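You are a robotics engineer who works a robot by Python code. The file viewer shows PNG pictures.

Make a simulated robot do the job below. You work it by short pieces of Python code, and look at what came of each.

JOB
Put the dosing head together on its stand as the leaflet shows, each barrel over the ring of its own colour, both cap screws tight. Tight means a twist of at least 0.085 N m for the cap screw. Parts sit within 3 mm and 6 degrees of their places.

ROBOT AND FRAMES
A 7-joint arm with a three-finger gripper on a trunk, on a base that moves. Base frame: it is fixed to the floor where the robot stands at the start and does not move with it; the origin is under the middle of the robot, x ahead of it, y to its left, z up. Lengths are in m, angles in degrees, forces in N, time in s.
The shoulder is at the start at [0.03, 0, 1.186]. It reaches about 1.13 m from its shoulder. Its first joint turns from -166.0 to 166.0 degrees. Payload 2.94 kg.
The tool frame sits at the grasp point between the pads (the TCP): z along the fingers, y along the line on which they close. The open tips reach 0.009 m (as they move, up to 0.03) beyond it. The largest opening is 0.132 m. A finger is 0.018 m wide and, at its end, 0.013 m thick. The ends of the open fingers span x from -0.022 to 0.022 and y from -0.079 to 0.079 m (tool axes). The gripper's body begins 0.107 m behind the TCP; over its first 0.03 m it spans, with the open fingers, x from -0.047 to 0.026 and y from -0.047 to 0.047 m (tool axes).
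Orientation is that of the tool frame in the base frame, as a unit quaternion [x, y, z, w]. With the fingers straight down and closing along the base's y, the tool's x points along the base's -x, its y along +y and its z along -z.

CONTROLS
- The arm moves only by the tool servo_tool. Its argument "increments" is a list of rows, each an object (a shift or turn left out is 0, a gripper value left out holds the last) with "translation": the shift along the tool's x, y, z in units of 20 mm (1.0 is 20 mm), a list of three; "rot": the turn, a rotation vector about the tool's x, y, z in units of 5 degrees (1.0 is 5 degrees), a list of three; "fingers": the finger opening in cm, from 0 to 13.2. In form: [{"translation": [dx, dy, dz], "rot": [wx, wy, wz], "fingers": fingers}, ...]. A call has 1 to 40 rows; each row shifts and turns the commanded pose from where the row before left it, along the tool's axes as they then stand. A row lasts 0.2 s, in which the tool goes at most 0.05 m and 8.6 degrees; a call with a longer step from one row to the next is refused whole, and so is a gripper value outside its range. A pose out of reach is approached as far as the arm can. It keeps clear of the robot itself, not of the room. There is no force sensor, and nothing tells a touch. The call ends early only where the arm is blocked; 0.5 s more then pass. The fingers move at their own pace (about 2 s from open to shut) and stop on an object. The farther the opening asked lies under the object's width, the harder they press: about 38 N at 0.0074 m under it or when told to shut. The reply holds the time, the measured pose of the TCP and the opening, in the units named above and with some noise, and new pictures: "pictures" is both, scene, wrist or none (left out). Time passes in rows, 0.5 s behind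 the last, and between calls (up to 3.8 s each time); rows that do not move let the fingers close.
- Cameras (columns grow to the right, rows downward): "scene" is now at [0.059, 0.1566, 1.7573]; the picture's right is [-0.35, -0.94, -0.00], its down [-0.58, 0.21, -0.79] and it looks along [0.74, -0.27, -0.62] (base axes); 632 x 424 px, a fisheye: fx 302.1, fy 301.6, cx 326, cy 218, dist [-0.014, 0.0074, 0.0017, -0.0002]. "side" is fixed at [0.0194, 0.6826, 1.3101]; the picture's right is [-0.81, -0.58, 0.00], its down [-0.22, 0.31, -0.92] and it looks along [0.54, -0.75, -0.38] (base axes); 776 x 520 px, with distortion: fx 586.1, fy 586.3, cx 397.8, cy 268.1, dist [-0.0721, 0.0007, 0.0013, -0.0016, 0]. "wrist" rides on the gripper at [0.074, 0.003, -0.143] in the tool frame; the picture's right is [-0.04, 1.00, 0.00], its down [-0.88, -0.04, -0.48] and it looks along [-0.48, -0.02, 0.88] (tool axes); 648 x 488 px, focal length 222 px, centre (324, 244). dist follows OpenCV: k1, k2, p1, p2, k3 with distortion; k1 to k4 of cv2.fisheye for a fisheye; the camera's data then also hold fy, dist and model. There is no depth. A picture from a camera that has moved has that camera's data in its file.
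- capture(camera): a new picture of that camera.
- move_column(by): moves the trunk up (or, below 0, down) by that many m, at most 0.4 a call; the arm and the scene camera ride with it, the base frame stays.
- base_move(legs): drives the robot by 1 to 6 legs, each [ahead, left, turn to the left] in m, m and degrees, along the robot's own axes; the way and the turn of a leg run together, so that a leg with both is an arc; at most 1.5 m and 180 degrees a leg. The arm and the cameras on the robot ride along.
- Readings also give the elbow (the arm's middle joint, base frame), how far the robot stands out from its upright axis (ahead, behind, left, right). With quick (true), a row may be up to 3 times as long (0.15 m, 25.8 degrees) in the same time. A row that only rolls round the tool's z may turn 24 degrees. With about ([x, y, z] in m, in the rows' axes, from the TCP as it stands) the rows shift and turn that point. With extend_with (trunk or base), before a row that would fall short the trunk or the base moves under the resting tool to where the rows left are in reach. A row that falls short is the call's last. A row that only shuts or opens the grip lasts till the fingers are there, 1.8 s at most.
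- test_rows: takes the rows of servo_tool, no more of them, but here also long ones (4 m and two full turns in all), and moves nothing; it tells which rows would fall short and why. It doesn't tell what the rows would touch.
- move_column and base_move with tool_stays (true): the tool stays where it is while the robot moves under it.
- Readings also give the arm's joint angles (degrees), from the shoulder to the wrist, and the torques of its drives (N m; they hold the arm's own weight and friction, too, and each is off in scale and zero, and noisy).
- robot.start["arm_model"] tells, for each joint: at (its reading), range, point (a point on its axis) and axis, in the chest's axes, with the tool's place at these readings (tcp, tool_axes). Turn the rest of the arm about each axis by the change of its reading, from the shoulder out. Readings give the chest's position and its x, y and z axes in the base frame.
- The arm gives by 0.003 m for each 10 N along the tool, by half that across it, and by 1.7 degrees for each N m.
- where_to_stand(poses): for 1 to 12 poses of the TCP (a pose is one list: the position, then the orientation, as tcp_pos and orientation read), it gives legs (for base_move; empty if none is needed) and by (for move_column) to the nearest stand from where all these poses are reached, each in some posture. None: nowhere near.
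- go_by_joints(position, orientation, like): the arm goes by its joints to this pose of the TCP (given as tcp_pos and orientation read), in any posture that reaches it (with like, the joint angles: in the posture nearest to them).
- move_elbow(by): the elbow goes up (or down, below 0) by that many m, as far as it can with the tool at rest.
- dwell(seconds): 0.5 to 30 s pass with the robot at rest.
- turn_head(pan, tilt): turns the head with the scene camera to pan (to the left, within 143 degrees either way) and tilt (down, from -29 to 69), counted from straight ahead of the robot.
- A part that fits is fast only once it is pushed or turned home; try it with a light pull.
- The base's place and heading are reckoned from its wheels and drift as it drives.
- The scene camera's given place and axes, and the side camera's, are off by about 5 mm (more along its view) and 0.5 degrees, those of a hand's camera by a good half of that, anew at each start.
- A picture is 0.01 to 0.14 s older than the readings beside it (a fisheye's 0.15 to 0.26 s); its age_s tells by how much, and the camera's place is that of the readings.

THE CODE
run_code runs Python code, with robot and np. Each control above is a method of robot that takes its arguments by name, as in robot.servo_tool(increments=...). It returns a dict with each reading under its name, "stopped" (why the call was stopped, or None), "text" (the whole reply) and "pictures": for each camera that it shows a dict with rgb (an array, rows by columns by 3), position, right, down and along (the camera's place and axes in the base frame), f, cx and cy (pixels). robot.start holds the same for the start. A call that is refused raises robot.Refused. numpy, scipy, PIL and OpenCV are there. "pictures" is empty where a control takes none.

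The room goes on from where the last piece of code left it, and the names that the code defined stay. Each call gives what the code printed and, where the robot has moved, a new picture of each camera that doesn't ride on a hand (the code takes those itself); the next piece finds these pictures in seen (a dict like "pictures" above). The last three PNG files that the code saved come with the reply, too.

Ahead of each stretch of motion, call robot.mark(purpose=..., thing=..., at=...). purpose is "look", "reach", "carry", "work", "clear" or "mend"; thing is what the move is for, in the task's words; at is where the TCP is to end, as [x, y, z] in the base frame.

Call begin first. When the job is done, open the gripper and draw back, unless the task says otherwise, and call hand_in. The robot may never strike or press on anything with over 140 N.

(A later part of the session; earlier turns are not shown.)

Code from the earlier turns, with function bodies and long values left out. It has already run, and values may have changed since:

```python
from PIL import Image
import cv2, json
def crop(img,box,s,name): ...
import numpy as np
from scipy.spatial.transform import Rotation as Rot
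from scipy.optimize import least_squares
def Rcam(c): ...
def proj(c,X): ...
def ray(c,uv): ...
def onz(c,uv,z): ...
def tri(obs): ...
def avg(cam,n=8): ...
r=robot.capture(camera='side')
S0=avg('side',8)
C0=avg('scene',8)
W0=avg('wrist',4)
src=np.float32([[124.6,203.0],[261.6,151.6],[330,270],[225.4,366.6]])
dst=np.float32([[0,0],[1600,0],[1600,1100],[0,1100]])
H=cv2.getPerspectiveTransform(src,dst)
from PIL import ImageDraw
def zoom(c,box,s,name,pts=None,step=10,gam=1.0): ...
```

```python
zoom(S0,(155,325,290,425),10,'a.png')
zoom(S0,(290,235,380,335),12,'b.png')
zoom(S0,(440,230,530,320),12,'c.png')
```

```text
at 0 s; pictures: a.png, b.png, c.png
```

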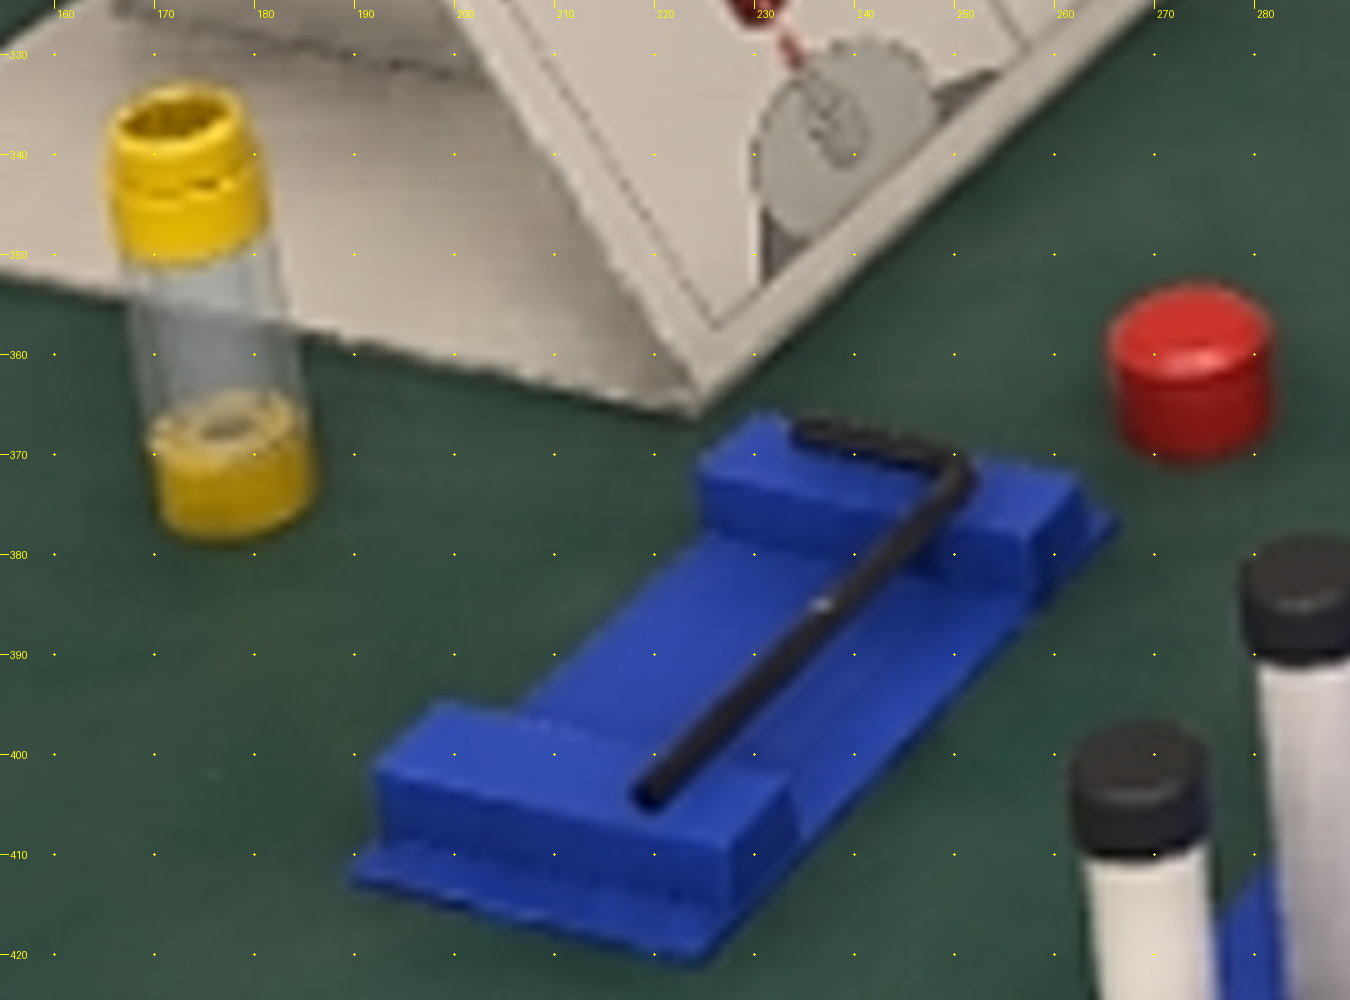

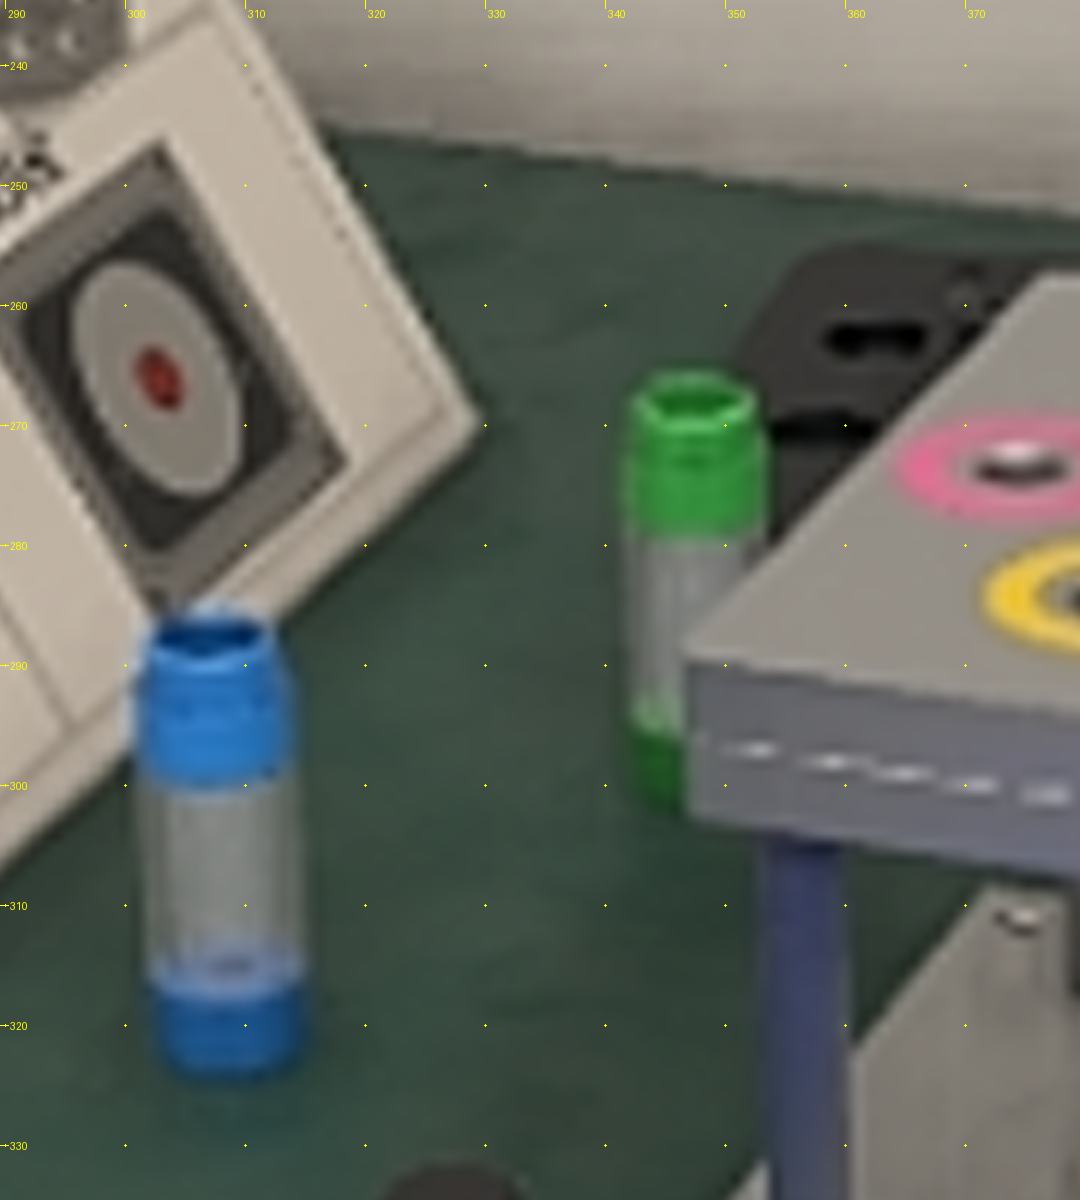

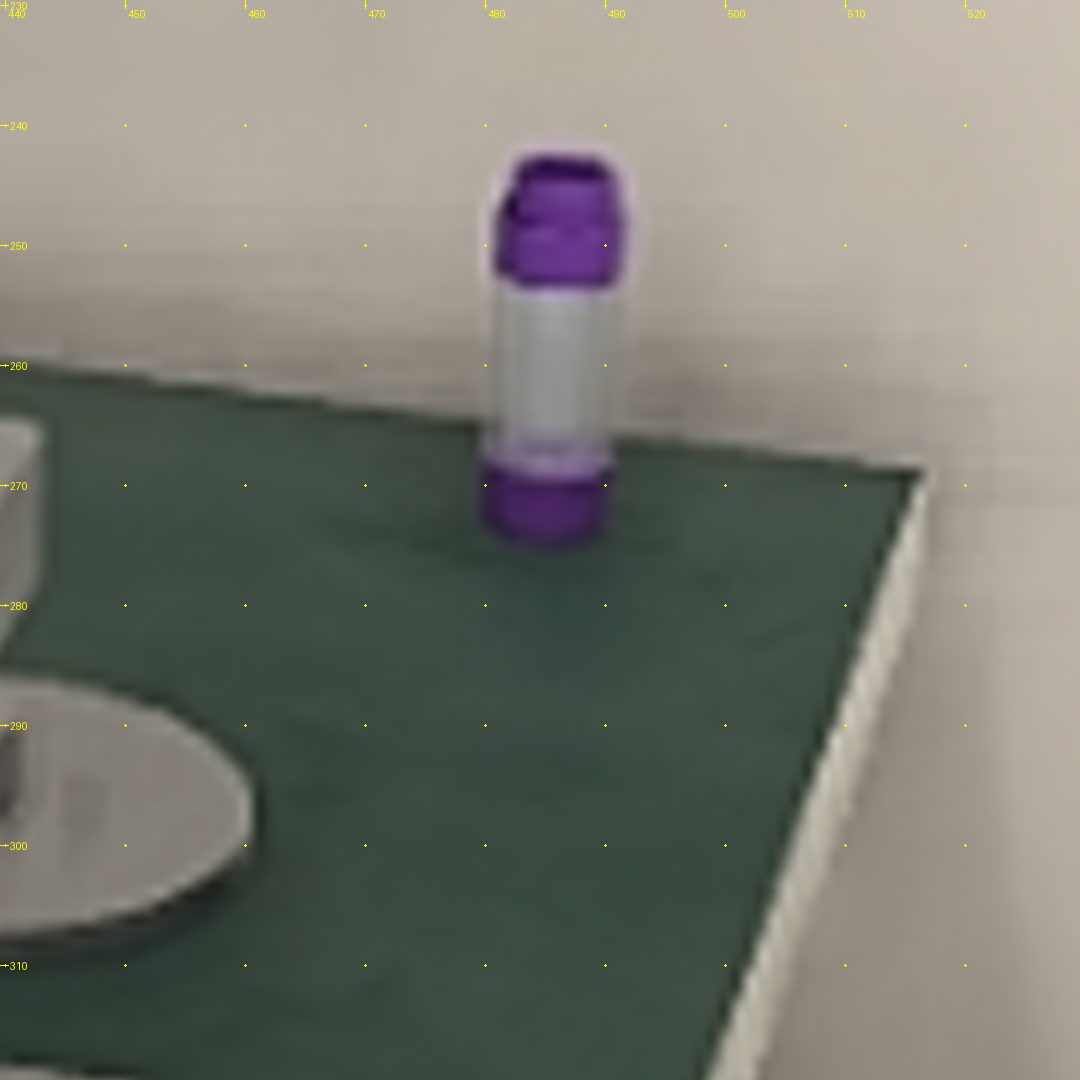

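```python
oS=dict(hp=(374.6,273.2),hy=(382.4,284.1),hg=(411.4,284.1),hb=(419.2,273.4),hv=(396.9,267.4),postL=(398.4,250.3),postR=(419.8,226.8),
 d1=(346.7,288.9),d2=(376.8,257.2),d3=(443.1,264.8),d4=(420.2,299.6),b1=(334.8,353.6),b4=(427.7,369.9),b3=(452.3,320.6),
 N1=(410.9,377.3),N2=(401.8,394.3),N3=(391.7,412.3),N4=(380.7,432.7),N5=(368.4,454.5),s1=(333.7,431.6),s2=(319.3,453.1),sp=(357.2,362.3),
 P1=(327.3,334.5),P2=(314.4,348.8),P3=(300.7,364.5),P4=(285.2,381.6),P5=(268.4,400.5),knob=(273.7,357.4),t1=(246,454.5),t4=(380.7,487.3),t3=(431.5,382.7),
 By=(172.1,336.2),Bb=(306.9,287.6),Bg=(347.3,267.9),Bv=(486.6,243.5),tc=(516.6,268.7),lf2=(329.7,269.5),lf1=(224.5,365.5),lf3=(261.6,151.6),lf4=(124.6,203))
oC=dict(hp=(328.2,309.4),hv=(342.6,309.1),hb=(348.2,320.3),hg=(336.7,328.2),hy=(324.1,320.9),postR=(356.2,299.3),postL=(324.7,320.8),
 d1=(305.6,316.7),d2=(341.2,293.9),d3=(366.4,316.8),d4=(329.8,342.7),b1=(300.6,332.9),b4=(329.1,365.1),b3=(369.7,335.8),s1=(262.9,381.8),s2=(251.1,388.3),sp=(283.8,361.4),
 P1=(283.7,337.6),P2=(272.1,344.6),P3=(260.6,351.6),P4=(248.7,358.4),P5=(236.6,365.1),knob=(275.1,323.1),t1=(231.2,372.1),t4=(260.6,415.4),t3=(320.8,376.1),
 Bv=(424.4,289),disc=(378.6,308.6),plate=(367.4,268.4),tc=(439.3,303.1),lf2=(345.7,263.4),Bg=(337.8,281.9),Bb=(308.3,290.1),By=(237.9,299.1),lf1=(259,314.5),lf3=(322,197.8),lf4=(226.4,241.3))
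oW=dict(hg=(513,226),hy=(520.9,244.7),postL=(577.8,244.3),d4=(548.1,200.9),b4=(507,172.9),b3=(417,202.5),N1=(564.7,163.2),N2=(591.8,154.7),N3=(619.6,145.8),s1=(628.7,171.4),sp=(607.4,194.3),
 P1=(578.7,233.6),P2=(605.2,226.9),P3=(632.3,219.4),t3=(539.6,154.7),Bg=(424.3,300.7),By=(574.7,309),Bv=(298.6,247.7),disc=(379.6,241.6),plate=(358,305.3),tc=(271.7,215),lf2=(378.1,319.1))
def adj(c,p):
    c=dict(c); R=Rcam(c); u,_,vt=np.linalg.svd(R); R=u@vt
    c['position']=c['position']+p[:3]@R
    R=Rot.from_rotvec(p[3:6]).as_matrix().T@R
    c['right'],c['down'],c['along']=R; return c
views=[(S0,oS),(C0,oC),(W0,oW)]
names=[n for n in set(oS)|set(oC)|set(oW) if sum(n in o for _,o in views)>=2]; names.sort()
X0=np.array([tri([(c,o[n]) for c,o in views if n in o])[0] for n in names])
def res(x):
    r=[]; X=x[18:].reshape(-1,3)
    for i,(c,o) in enumerate(views):
        p=x[6*i:6*i+6]; cc=adj(c,p); idx=[k for k,n in enumerate(names) if n in o]
        r.append(((proj(cc,X[idx])-np.array([o[names[k]] for k in idx]))/0.4).ravel())
        s=0.55 if i==2 else 1
        r.append(p/np.array([.004,.004,.006,.007,.007,.007])/s)
    return np.concatenate(r)
sol=least_squares(res,np.r_[np.zeros(18),X0.ravel()],loss='soft_l1',x_scale=0.001)
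print(sol.x[:18].reshape(3,6), np.sqrt(np.mean(sol.fun**2)))
PT=dict(zip(names,sol.x[18:].reshape(-1,3)))
for n in names: print(n,PT[n])
Sa,Ca,Wa=[adj(c,sol.x[6*i:6*i+6]) for i,(c,o) in enumerate(views)]
for i in range(4):
    p=robot.capture(camera='wrist')['pictures']['wrist']; print(p['position'],p['right'],p['along'])
```

```text
[[ 0.0004 -0.0031 -0.0065  0.0019  0.0023 -0.0009]
 [-0.0015  0.0017  0.0067 -0.0054  0.0012  0.0046]
 [-0.0005 -0.0001  0.0003 -0.002  -0.0005 -0.0026]] 0.4238966768858904
Bb [ 0.7251 -0.0177  0.8706]
Bg [ 0.7259 -0.1342  0.8705]
Bv [ 0.5665 -0.4241  0.8708]
By [0.7675 0.2415 0.871 ]
N1 [0.423  0.083  0.8437]
N2 [0.4096 0.1254 0.8435]
N3 [0.3964 0.1671 0.8436]
P1 [0.5476 0.1223 0.892 ]
P2 [0.5342 0.1647 0.8922]
P3 [0.5205 0.2064 0.8921]
P4 [0.5079 0.2481 0.8918]
P5 [0.4943 0.2901 0.8921]
b1 [0.5941 0.0574 0.812 ]
b3 [ 0.4988 -0.1649  0.8088]
b4 [0.4425 0.0075 0.8107]
d1 [0.582  0.0356 0.9256]
d2 [ 0.63   -0.1066  0.9243]
d3 [ 0.5123 -0.1466  0.9241]
d4 [ 0.4648 -0.001   0.9258]
disc [ 0.5857 -0.2421  0.8208]
hb [ 0.5228 -0.0862  0.9254]
hg [ 0.5083 -0.0412  0.9254]
hp [ 0.5852 -0.0421  0.9255]
hv [ 0.57   -0.0865  0.9251]
hy [ 0.5468 -0.0135  0.9255]
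knob [0.6594 0.133  0.8183]
lf1 [0.7256 0.1818 0.803 ]
lf2 [ 0.8549 -0.2227  0.8061]
lf3 [ 0.9926 -0.1709  1.0676]
lf4 [0.8696 0.2252 1.066 ]
plate [ 0.7772 -0.2872  0.8271]
postL [ 0.507  -0.0022  0.9967]
postR [ 0.5445 -0.1185  0.9963]
s1 [0.4452 0.229  0.829 ]
s2 [0.4313 0.2715 0.8294]
sp [0.4723 0.1451 0.8825]
t1 [0.507  0.3239 0.8249]
t3 [0.4088 0.0492 0.8221]
t4 [0.3392 0.2671 0.8212]
tc [ 0.5177 -0.488   0.8007]
[ 0.3391 -0.3605  1.2785] [0.0438 0.9991 0.0012] [ 0.4745 -0.0198 -0.8801]
[ 0.3391 -0.3605  1.2785] [0.0438 0.9991 0.0012] [ 0.4745 -0.0198 -0.8801]
[ 0.3391 -0.3605  1.2785] [0.0438 0.9991 0.0012] [ 0.4745 -0.0198 -0.8801]
[ 0.3391 -0.3605  1.2785] [0.0438 0.9991 0.0012] [ 0.4745 -0.0198 -0.8801]
at 0 s; pictures: none, as the robot has not moved
```

```python
import time, pickle
A0=np.radians(17.5); U=np.array([np.cos(A0),np.sin(A0),0]); V=np.array([-np.sin(A0),np.cos(A0),0]); Z=np.array([0,0,1.])
uv=lambda X: np.array([np.dot(X,U),np.dot(X,V),X[2]])
xy=lambda u,v,z: u*U+v*V+z*Z
for n in ['tc','Bv','plate','disc','lf1','lf2','lf3','lf4','hp','hy','hg','hb','hv','postL','postR','N1','N2','N3','P1','P5','s1','s2','sp','knob','By','Bb','Bg']: print(n,uv(PT[n]))
print('pink',onz(Ca,(337.2,226.2),0.8707),uv(onz(Ca,(337.2,226.2),0.8707)),uv(onz(Wa,(364.5,356),0.808)))
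print('wall/floor',uv(onz(Wa,(238,2),0)),uv(onz(Wa,(303,167),0)))
print('far corner',uv(onz(Ca,(340,225),0.802)))
# wall corner line
for a in [(302,20),(305,120),(307,190)]:
    d=ray(Ca,a); print('scene ray uv',uv(Ca['position']),uv(d), uv(d)[1]/uv(d)[0])
for a in [(158,20),(168,100),(177,170)]:
    d=ray(Sa,a); print('side ray uv',uv(Sa['position']),uv(d), uv(d)[1]/uv(d)[0])
zoom(S0,(500,0,640,160),7,'a.png')
zoom(C0,(280,0,330,230),5,'b.png')
zoom(S0,(140,0,200,200),5,'c.png')
```

```text
tc [ 0.347  -0.6211  0.8007]
Bv [ 0.4128 -0.5748  0.8708]
plate [ 0.6548 -0.5076  0.8271]
disc [ 0.4858 -0.407   0.8208]
lf1 [ 0.7467 -0.0448  0.803 ]
lf2 [ 0.7484 -0.4695  0.8061]
lf3 [ 0.8952 -0.4614  1.0676]
lf4 [ 0.8971 -0.0467  1.066 ]
hp [ 0.5455 -0.2162  0.9255]
hy [ 0.5174 -0.1773  0.9255]
hg [ 0.4724 -0.1922  0.9254]
hb [ 0.4727 -0.2394  0.9254]
hv [ 0.5176 -0.2539  0.9251]
postL [ 0.4829 -0.1545  0.9967]
postR [ 0.4837 -0.2767  0.9963]
N1 [ 0.4284 -0.048   0.8437]
N2 [ 0.4283 -0.0036  0.8435]
N3 [0.4284 0.0402 0.8436]
P1 [ 0.559 -0.048  0.892]
P5 [0.5586 0.1281 0.8921]
s1 [0.4934 0.0845 0.829 ]
s2 [0.493  0.1292 0.8294]
sp [ 0.4941 -0.0037  0.8825]
knob [ 0.6688 -0.0714  0.8183]
By [ 0.8046 -0.0004  0.871 ]
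Bb [ 0.6862 -0.2349  0.8706]
Bg [ 0.6519 -0.3462  0.8705]
pink [ 1.0259 -0.2525  0.8707] [ 0.9025 -0.5493  0.8707] [ 0.8969 -0.5507  0.808 ]
wall/floor [-0.3191 -0.6301  0.    ] [ 0.3733 -0.6274  0.    ]
far corner [ 0.9631 -0.619   0.802 ]
scene ray uv [0.1076 0.1302 1.7518] [ 0.8323 -0.5542 -0.0122] -0.6658031094748277
scene ray uv [0.1076 0.1302 1.7518] [ 0.7828 -0.5215 -0.3394] -0.666207373848565
scene ray uv [0.1076 0.1302 1.7518] [ 0.6982 -0.4618 -0.547 ] -0.6614448813498
side ray uv [0.2219 0.6496 1.3154] [ 0.6309 -0.7757  0.0176] -1.2295897497369772
side ray uv [0.2219 0.6496 1.3154] [ 0.6276 -0.7721 -0.1   ] -1.2301584078145023
side ray uv [0.2219 0.6496 1.3154] [ 0.6172 -0.759  -0.2075] -1.2297583023080878
at 0 s; pictures: a.png, b.png, c.png
```

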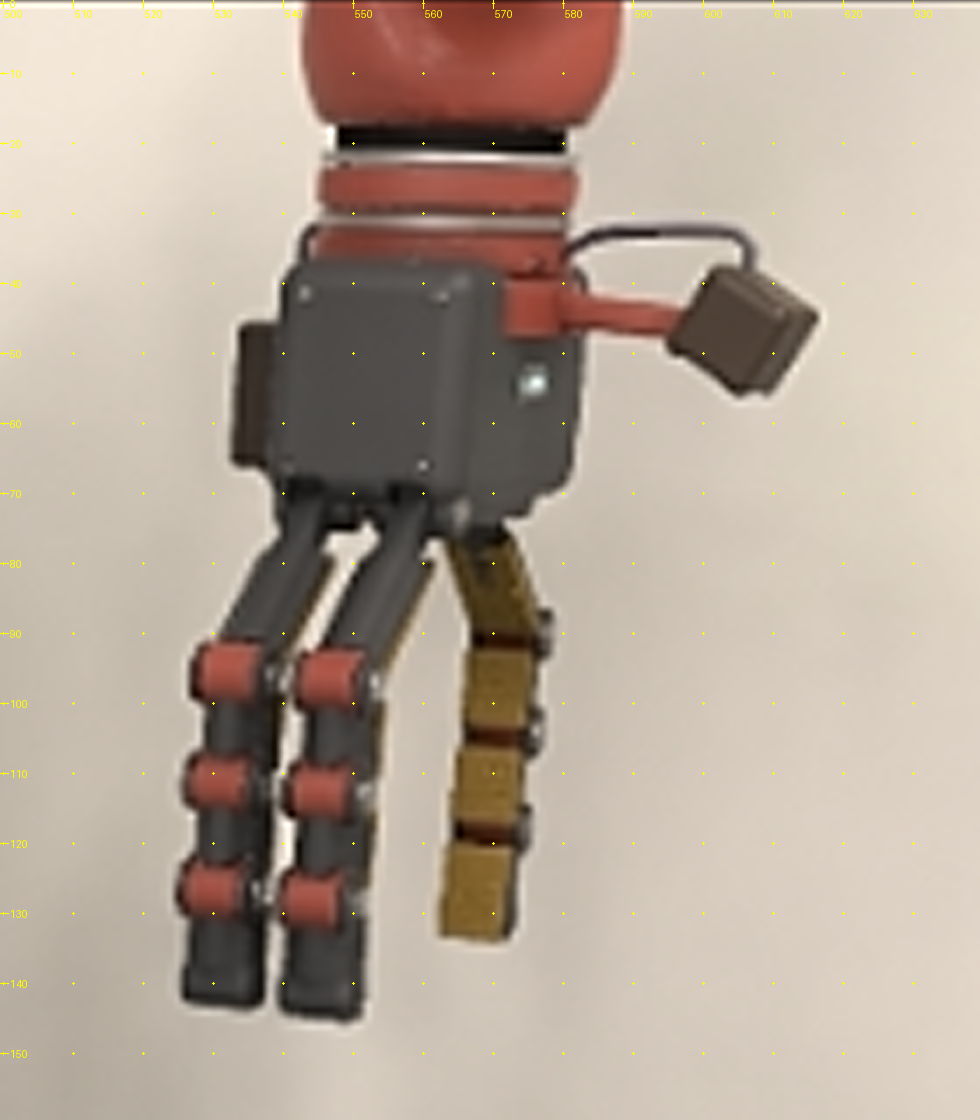

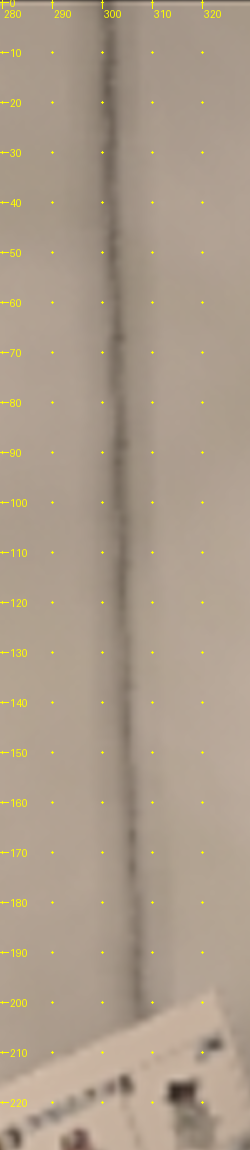

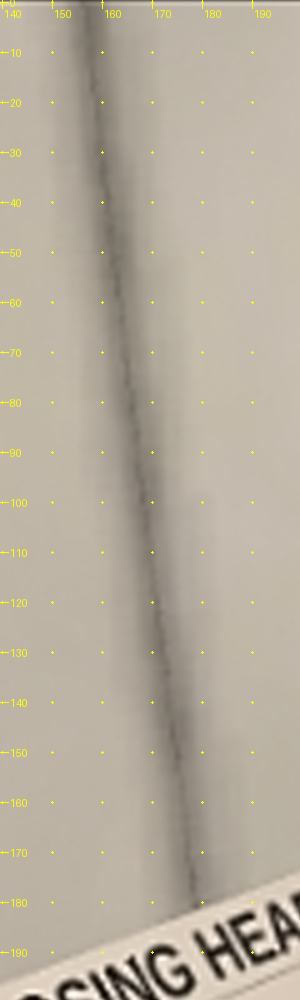

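```python
from scipy.spatial.transform import Slerp
R0=np.diag([-1.,1,-1])
def Ry(psi): return Rot.from_euler('z',psi+17.5,degrees=True).as_matrix()@R0   # psi relative to the bench
class St: pass
st=St(); st.p=np.array(robot.start['tcp_pos']); st.R=Rot.from_quat(robot.start['orientation']).as_matrix(); st.g=13.2; st.last=robot.start; st.log=[]
def meas(r): return np.array(r['tcp_pos']),Rot.from_quat(r['orientation']).as_matrix()
def plan(wps,v=0.25,w=35,blend=0.03,ease=True,p0=None,R_0=None,g0=None,nmin=1):
    # wps: list of (p,R,g); smooth path, returns list of (p,R,g) per row
    P=[st.p if p0 is None else p0]; Rs=[st.R if R_0 is None else R_0]; G=[st.g if g0 is None else g0]
    for p,R,g in wps:
        P.append(P[-1] if p is None else np.array(p,float)); Rs.append(Rs[-1] if R is None else R); G.append(G[-1] if g is None else g)
    T=[0]
    for i in range(1,len(P)):
        T.append(T[-1]+max(np.linalg.norm(P[i]-P[i-1])/v,np.degrees(Rot.from_matrix(Rs[i-1].T@Rs[i]).magnitude())/w,1e-4))
    T=np.array(T); P=np.array(P); sl=Slerp(T,Rot.from_matrix(np.array(Rs)))
    def pos(t):
        p=np.array([np.interp(t,T,P[:,k]) for k in range(3)])
        for i in range(1,len(T)-1):
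            h=min(blend/v,(T[i]-T[i-1])*.5,(T[i+1]-T[i])*.5)
            if h>0 and abs(t-T[i])<h:
                dv=(P[i+1]-P[i])/(T[i+1]-T[i])-(P[i]-P[i-1])/(T[i]-T[i-1]); p=p+dv*(h-abs(t-T[i]))**2/(4*h)
        return p
    n0=T[-1]/0.2
    if ease and n0>1.5:
        n=max(int(np.ceil(n0+2)),nmin); wt=np.minimum(1,np.minimum((np.arange(n)+.5)/2,(n-np.arange(n)-.5)/2))
    else: n=max(int(np.ceil(n0)),nmin); wt=np.ones(n)
    ts=np.minimum(np.cumsum(wt)/wt.sum()*T[-1],T[-1])
    return [(pos(t),sl(t).as_matrix(),float(np.interp(t,T,G))) for t in ts]
def torows(path,p=None,R=None):
    p=st.p if p is None else p; R=st.R if R is None else R; rows=[]
    for q,Q,g in path:
        rows.append(dict(translation=[float(a) for a in R.T@(q-p)/0.02],rot=[float(a) for a in np.degrees(Rot.from_matrix(R.T@Q).as_rotvec())/5],fingers=float(round(g,3)))); p,R=q,Q
    return rows
def report(r):
    p,R=meas(r); e=np.degrees(Rot.from_matrix(R@st.R.T).as_rotvec())
    print('t=%.1f uvz'%r['time'],np.round(uv(p)*1000,1),'err',np.round(uv(p-st.p)*1000,1),'rot',np.round(uv(e),2),'gap',r['finger_gap'],'q',r['joint angles'],'tq',r['joint torques'],'STOP:'+str(r['stopped']) if r['stopped'] else '')
def run(path,quiet=False,**kw):
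    for i in range(0,len(path),40):
        pa=path[i:i+40]; r=robot.servo_tool(increments=torows(pa),**kw)
        st.p,st.R,st.g=pa[-1]; st.last=r; st.log.append((st.p,st.R,st.g,{k:v for k,v in r.items() if k!='pictures'}))
        if not quiet or r['stopped']: report(r)
        if r['stopped']:
            print(r['text']); st.p,st.R=meas(r); raise RuntimeError('stopped')
    return r
def go(*wps,quiet=False,**kw): return run(plan(wps,**kw),quiet=quiet)
def test(path): print(robot.test_rows(increments=torows(path))['text'])
SH={}
def snap(name,cams=('wrist',),n=4):
    d=dict(r=st.last,cmd=(st.p.copy(),st.R.copy(),st.g))
    for c in cams: d[c]=avg(c,n)
    SH[name]=d; return d
def big(c,name,s=2): Image.fromarray(c['rgb']).resize((int(c['rgb'].shape[1]*s),int(c['rgb'].shape[0]*s)),Image.BICUBIC).save(name)
SH['start']=dict(r=robot.start,cmd=(st.p.copy(),st.R.copy(),13.2),wrist=W0,side=S0,scene=C0)
print(uv(st.p))
pa=plan([(xy(0.46,-0.30,1.065),Ry(-5),7),(xy(0.47,-0.14,1.055),Ry(0),4),(xy(0.4284,-0.048,0.90),Ry(0),3)])
test(pa)
robot.mark(purpose='reach',thing='first nozzle',at=[float(a) for a in xy(0.4284,-0.048,0.853)])
r=go((xy(0.46,-0.30,1.065),Ry(-4),7),v=0.2)
print(r['text'])
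d=snap('a1',('wrist','side')); big(d['wrist'],'a.png')
```

```text
[ 0.2835 -0.4728  1.1347]
every row is in reach
t=2.5 uvz [ 459.7 -298.3 1066.6] err [-0.3  1.7  1.6] rot [-0.06 -0.34 -0.17] gap 0.0697 q [16.6, 6.5, 24.5, 100.4, 0.1, 48.1, -30.0] tq [0.18, -21.55, -20.93, -11.16, -0.02, -0.15, 0.03] 
time: 2.5
tcp_pos: [0.5281, -0.1463, 1.0666]
orientation: [-0.116, 0.993, 0.0, 0.003]
finger_gap: 0.0697
joint angles: [16.6, 6.5, 24.5, 100.4, 0.1, 48.1, -30.0]
joint torques: [0.18, -21.55, -20.93, -11.16, -0.02, -0.15, 0.03]
elbow: [0.2, -0.0509, 1.5781]
joints allow a turn about the tool's z of: [200.0, -140.0]
trunk travel left (down, up): [-0.25, 0.29]
robot x, y, heading: [0.0, 0.0006, -0.0]
stands out: [0.588, 0.27, 0.273, 0.27]
chest position: [0.0045, -0.0002, 1.1859]
chest axes: [[1.0, 0.0001, -0.0038], [-0.0001, 1.0, 0.0002], [0.0038, -0.0002, 1.0]]
head pan, tilt: [-20.2, 38.1]
at 2 s; pictures: scene, side, a.png
```

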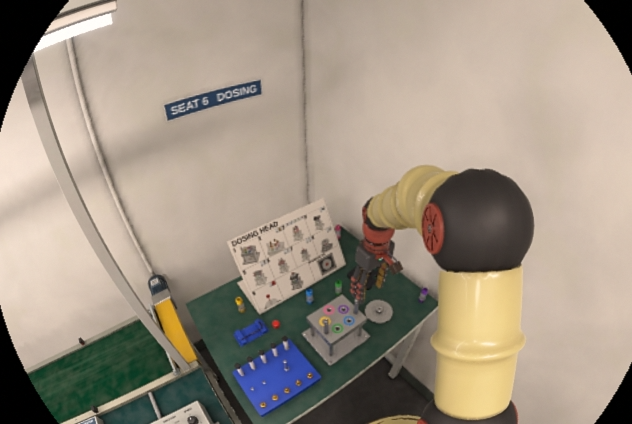

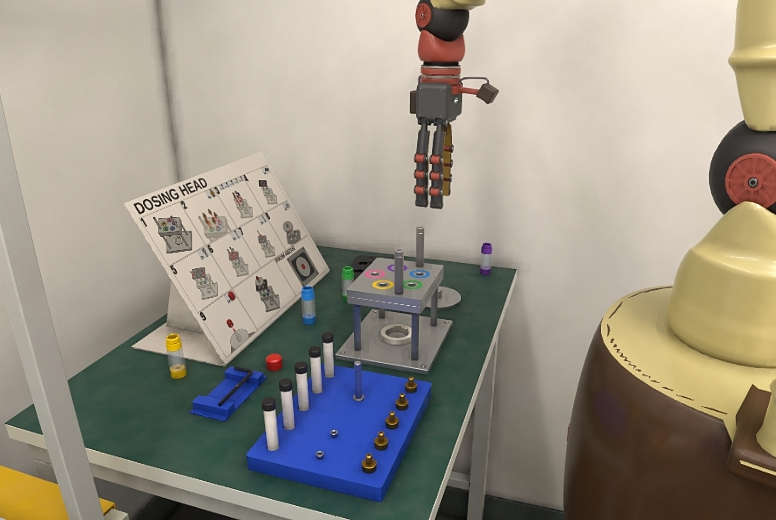

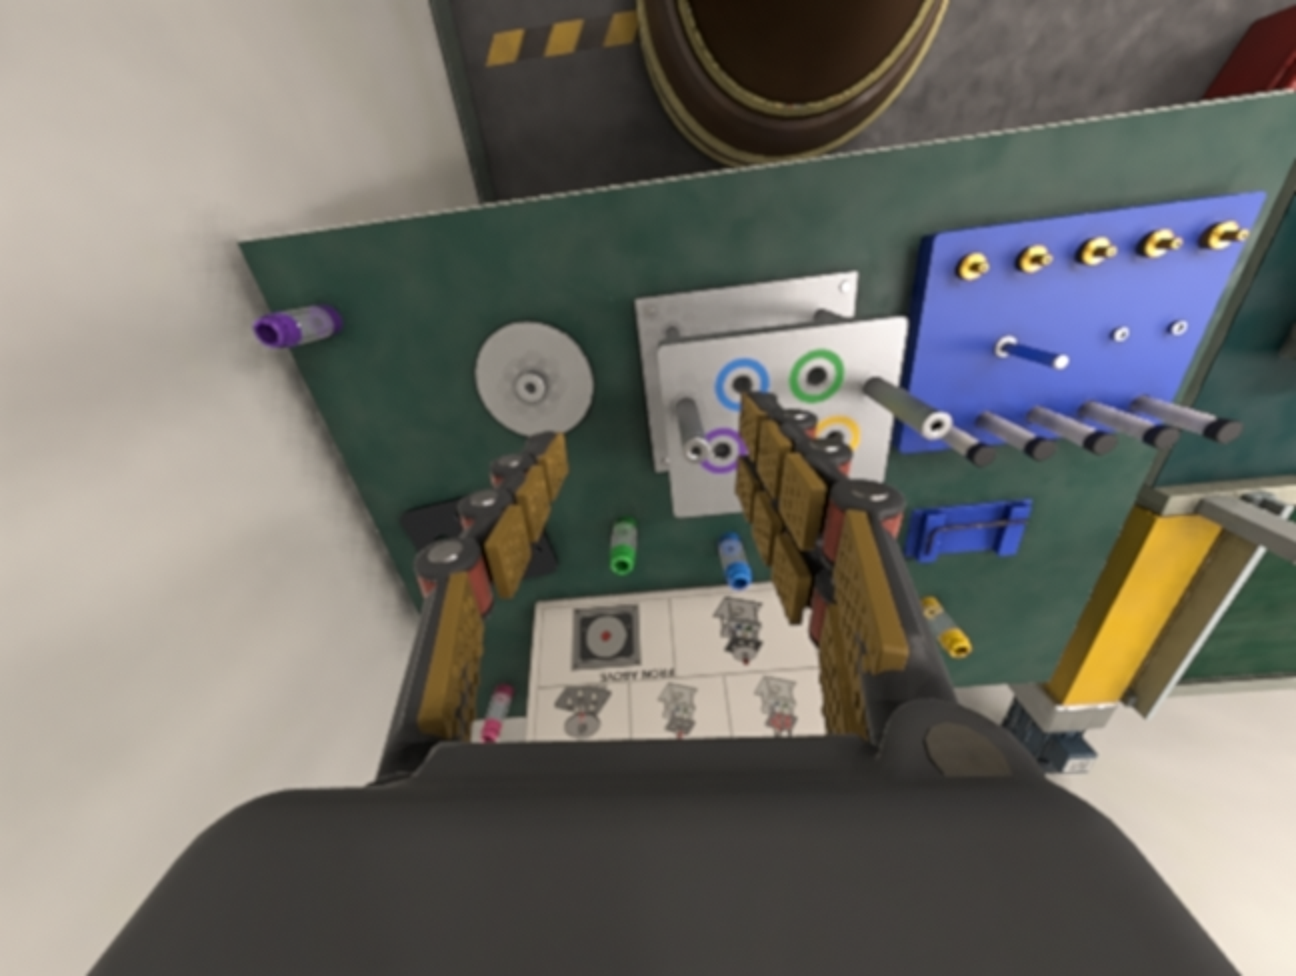

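```python
def mount(c,r):
    p,R=meas(r); return (c['position']-p)@R, Rcam(c)@R
print(mount(W0,robot.start)); print(mount(SH['a1']['wrist'],SH['a1']['r']))
for i in range(5):
    r=robot.dwell(seconds=0.5); report(r); c=robot.capture(camera='wrist')['pictures']['wrist']; print(r['orientation'],c['position'],c['along'],c['right'],mount(c,r)[0])
print(repr(c['position']),c['along'].tolist(), r['tcp_pos'])
c2=avg('wrist',4)
g1=cv2.cvtColor(SH['a1']['wrist']['rgb'],cv2.COLOR_RGB2GRAY).astype(np.float32);g2=cv2.cvtColor(c2['rgb'],cv2.COLOR_RGB2GRAY).astype(np.float32)
print(cv2.phaseCorrelate(g1[90:200,300:620],g2[90:200,300:620]))
```

```text
(array([ 0.0738,  0.0055, -0.1436]), array([[-0.0438,  0.9991,  0.0007],
       [-0.8782, -0.0381, -0.4767],
       [-0.4763, -0.0216,  0.8791]]))
(array([ 0.0734,  0.0026, -0.143 ]), array([[-0.0431,  0.9991,  0.0012],
       [-0.879 , -0.0375, -0.4754],
       [-0.475 , -0.0215,  0.8798]]))
t=3.0 uvz [ 460.9 -299.  1066.2] err [0.9 1.  1.2] rot [-0.06 -0.34 -0.06] gap 0.0697 q [16.6, 6.6, 24.5, 100.3, 0.2, 48.1, -30.0] tq [0.28, -22.72, -20.77, -10.64, -0.07, -0.22, 0.06] 
[-0.117, 0.993, 0.0, 0.003] [ 0.4561 -0.1594  1.2084] [ 0.4721  0.0914 -0.8768] [-0.1891  0.982   0.0005] [ 0.0735  0.0045 -0.1426]
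t=3.5 uvz [ 461.  -299.2 1066.1] err [1.  0.8 1.1] rot [-0.06 -0.34 -0.06] gap 0.0697 q [16.6, 6.6, 24.5, 100.3, 0.2, 48.1, -30.1] tq [-0.18, -22.4, -20.76, -10.45, -0.07, -0.15, 0.09] 
[-0.117, 0.993, 0.0, 0.003] [ 0.4563 -0.1595  1.2083] [ 0.472   0.0914 -0.8768] [-0.1892  0.9819  0.0005] [ 0.0734  0.0045 -0.1426]
t=4.0 uvz [ 461.  -299.2 1066.1] err [1.  0.8 1.1] rot [-0.06 -0.34 -0.06] gap 0.0697 q [16.6, 6.6, 24.5, 100.3, 0.2, 48.1, -30.0] tq [-0.04, -22.37, -20.8, -10.89, -0.1, -0.15, 0.07] 
[-0.117, 0.993, 0.0, 0.003] [ 0.4562 -0.1595  1.2083] [ 0.472   0.0914 -0.8768] [-0.1891  0.9819  0.0004] [ 0.0735  0.0045 -0.1426]
t=4.5 uvz [ 461.  -299.2 1066.1] err [1.  0.8 1.1] rot [-0.06 -0.34 -0.06] gap 0.0697 q [16.6, 6.6, 24.5, 100.3, 0.2, 48.1, -30.0] tq [-0.03, -22.55, -20.68, -10.86, -0.13, -0.15, 0.08] 
[-0.117, 0.993, 0.0, 0.003] [ 0.4562 -0.1595  1.2083] [ 0.472   0.0914 -0.8768] [-0.1892  0.9819  0.0005] [ 0.0735  0.0045 -0.1426]
t=5.0 uvz [ 461.  -299.2 1066.1] err [1.  0.8 1.1] rot [-0.06 -0.34 -0.06] gap 0.0697 q [16.6, 6.6, 24.5, 100.3, 0.2, 48.1, -30.0] tq [0.03, -22.33, -20.93, -10.98, -0.1, -0.16, 0.11] 
[-0.117, 0.993, 0.0, 0.003] [ 0.4562 -0.1595  1.2083] [ 0.472   0.0914 -0.8768] [-0.1892  0.9819  0.0004] [ 0.0735  0.0045 -0.1426]
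array([ 0.4562, -0.1595,  1.2083]) [0.472, 0.0914, -0.8768] [0.5296, -0.1467, 1.0661]
((0.3670474144939817, -0.9477034360185854), 0.9627342891693115)
at 5 s; pictures: scene, side
```

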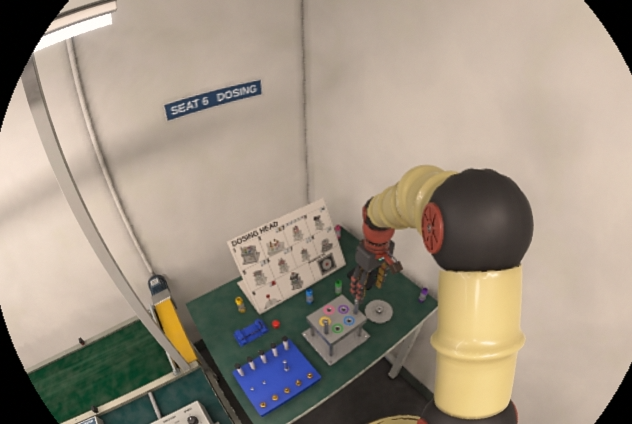

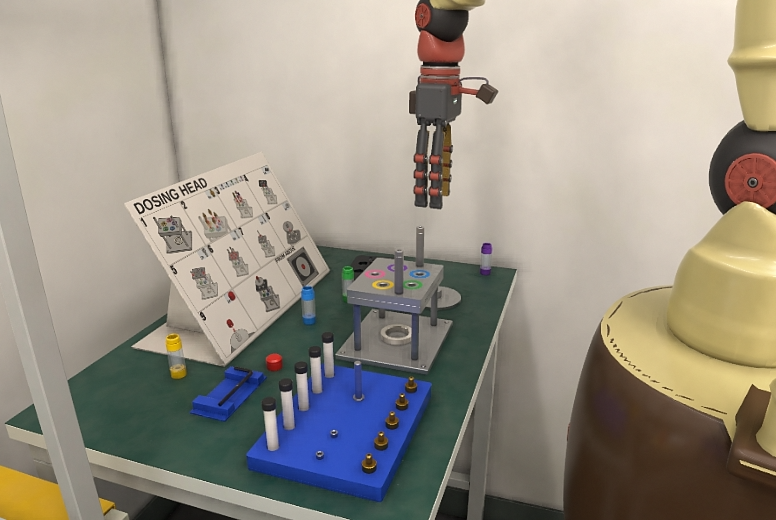

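```python
for nm,c in [('a1',SH['a1']['wrist']),('now',c2)]:
    print(nm,uv(c['position'])*1000,c['along'],c['right'],c['age_s'])
print(r['text'])
st.last=r
d=snap('a2',('wrist','side','scene'))
print(d['scene']['position'],d['scene']['along'],C0['position'],C0['along'])
for a,b in [('a1','a2')]:
    g1=cv2.cvtColor(SH[a]['side']['rgb'],cv2.COLOR_RGB2GRAY).astype(np.float32);g2=cv2.cvtColor(SH[b]['side']['rgb'],cv2.COLOR_RGB2GRAY).astype(np.float32)
    for box in [(400,130,470,215),(400,60,510,125),(330,240,460,370)]:
        M=np.eye(2,3,dtype=np.float32); x0,y0,x1,y1=box
        _,M=cv2.findTransformECC(g1[y0:y1,x0:x1],g2[y0:y1,x0:x1],M,cv2.MOTION_TRANSLATION,(3,100,1e-6),None,3); print(box,M[:,2])
zoom(d['wrist'],(310,125,490,265),8,'a.png')
zoom(d['wrist'],(450,85,640,245),7.5,'b.png')
```

```text
a1 [ 385.7785 -290.239  1209.2   ] [ 0.4724  0.0892 -0.8769] [-0.1883  0.9821 -0.0016] 0.102
now [ 387.1231 -289.2998 1208.3   ] [ 0.472   0.0914 -0.8768] [-0.1892  0.9819  0.0004] 0.107
time: 5.0
tcp_pos: [0.5296, -0.1467, 1.0661]
orientation: [-0.117, 0.993, 0.0, 0.003]
finger_gap: 0.0697
joint angles: [16.6, 6.6, 24.5, 100.3, 0.2, 48.1, -30.0]
joint torques: [0.03, -22.33, -20.93, -10.98, -0.1, -0.16, 0.11]
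elbow: [0.2003, -0.0488, 1.5793]
trunk travel left (down, up): [-0.25, 0.29]
robot x, y, heading: [0.0, 0.0006, -0.0]
stands out: [0.589, 0.27, 0.274, 0.27]
chest position: [0.0047, 0.0, 1.1858]
chest axes: [[1.0, 0.0, -0.004], [0.0, 1.0, 0.0001], [0.004, -0.0001, 1.0]]
head pan, tilt: [-20.2, 38.1]
[0.0606 0.1591 1.757 ] [ 0.7364 -0.2716 -0.6196] [0.059  0.1566 1.7573] [ 0.737  -0.2707 -0.6194]
(400, 130, 470, 215) [-0.5858  0.224 ]
(400, 60, 510, 125) [-0.5601  0.3258]
(330, 240, 460, 370) [ 0.0023 -0.0003]
at 5 s; pictures: a.png, b.png
```

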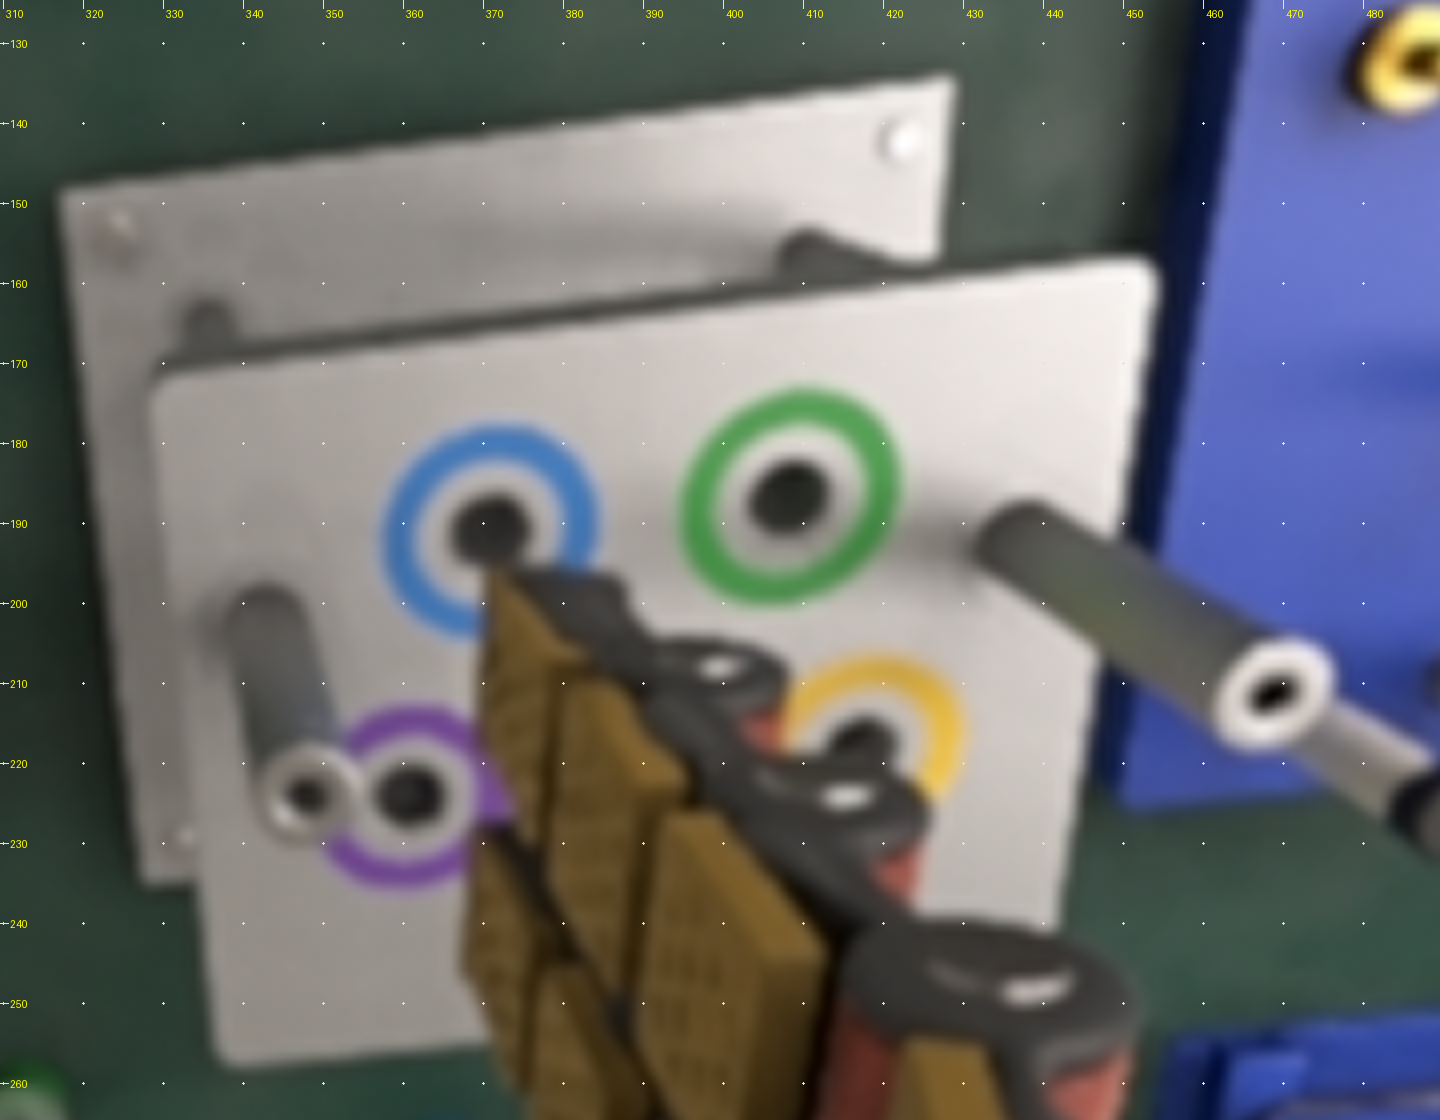

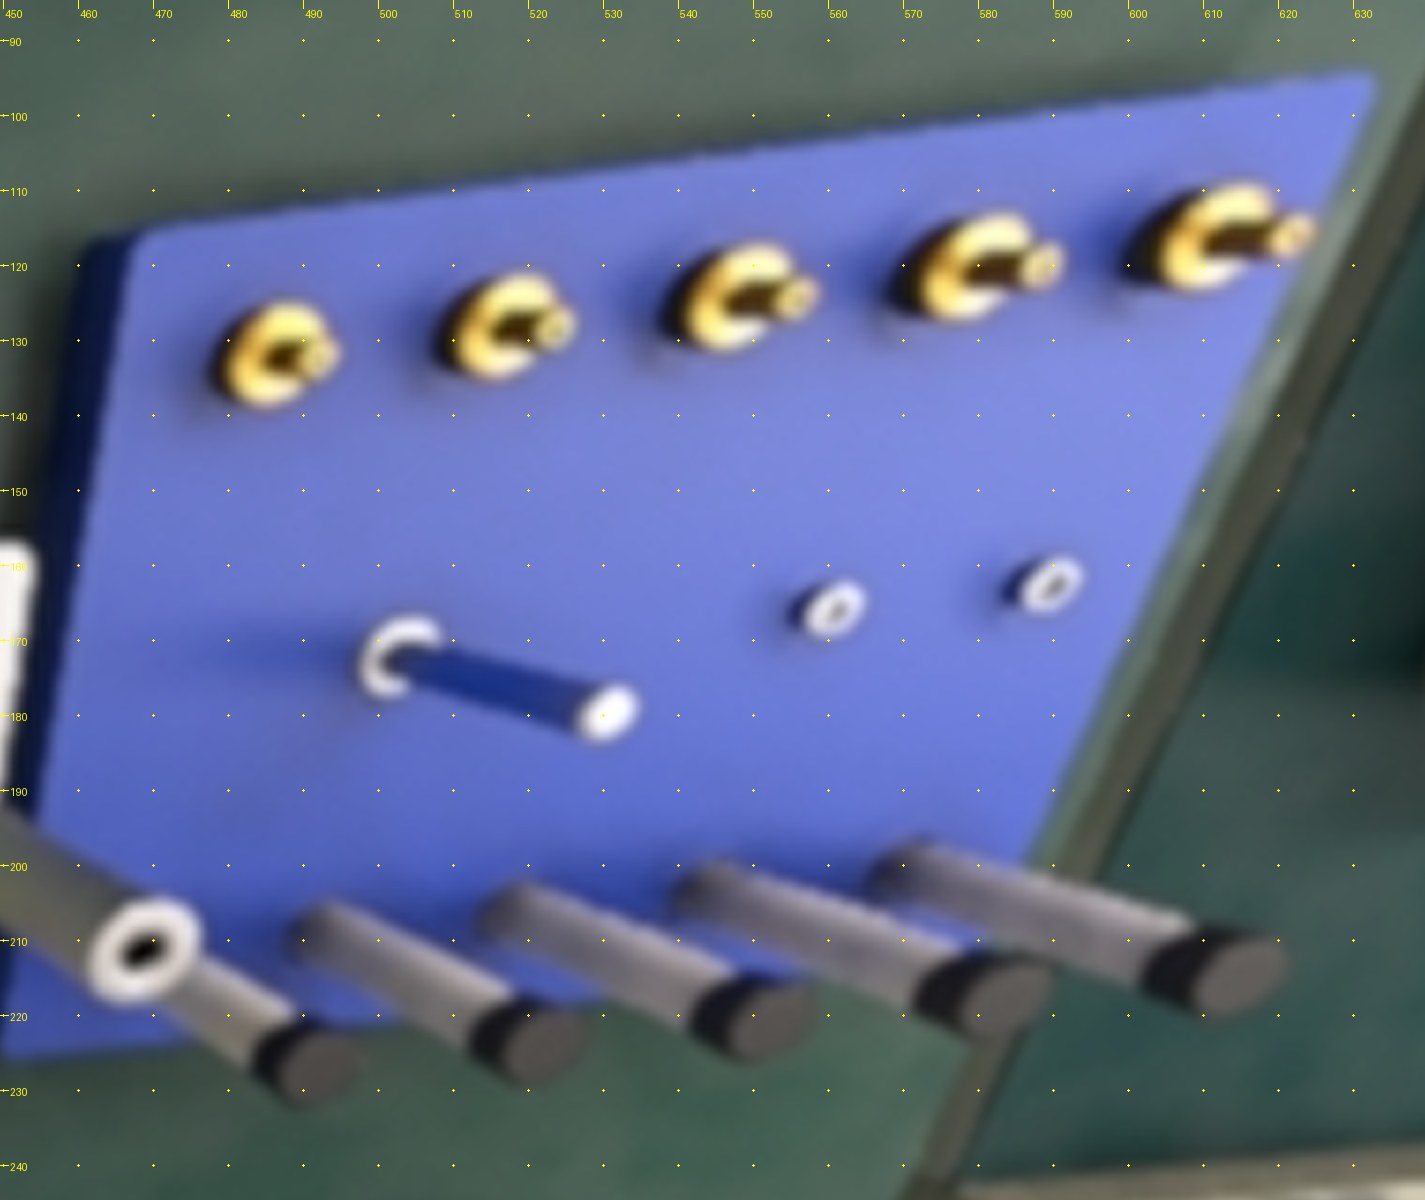

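```python
# nominal mount: mean of what was seen
ms=[mount(W0,robot.start),mount(SH['a1']['wrist'],SH['a1']['r']),mount(SH['a2']['wrist'],SH['a2']['r'])]
Mp=np.array([0.0737,0.0035,-0.143]); MR=Rot.from_matrix(np.array([m[1] for m in ms])).mean().as_matrix()
CT=dict(position=Mp,right=MR[0],down=MR[1],along=MR[2],f=222.2,cx=324.,cy=244.)
def onplane(c,px,k,val):
    d=ray(c,px); return c['position']+d*(val-c['position'][k])/d[k]
print(onplane(CT,(370.7,195.5),1,0.0349),onplane(CT,(370.7,195.5),0,0.022))
print(onplane(CT,(422,203),1,0.0662),onplane(CT,(422,203),0,0.022))
d=SH['a2']
zoom(d['wrist'],(200,185,460,380),5.5,'a.png')
p,R=meas(d['r']); Sx=dict(Sa); Sx['rgb']=d['side']['rgb']
pts=[p+R@np.array([x,y,z]) for x in(-.022,.022) for y in (0.035,) for z in (0,0.01,0.02,0.03)]
zoom(Sx,(395,110,485,220),10,'b.png',pts=proj(Sx,pts))
zoom(W0,(90,190,260,400),6,'c.png')
```

```text
[0.0271 0.0349 0.0136] [0.022  0.0383 0.0306]
[ 0.0248  0.0662 -0.0008] [0.022  0.0698 0.0074]
at 5 s; pictures: a.png, b.png, c.png
```

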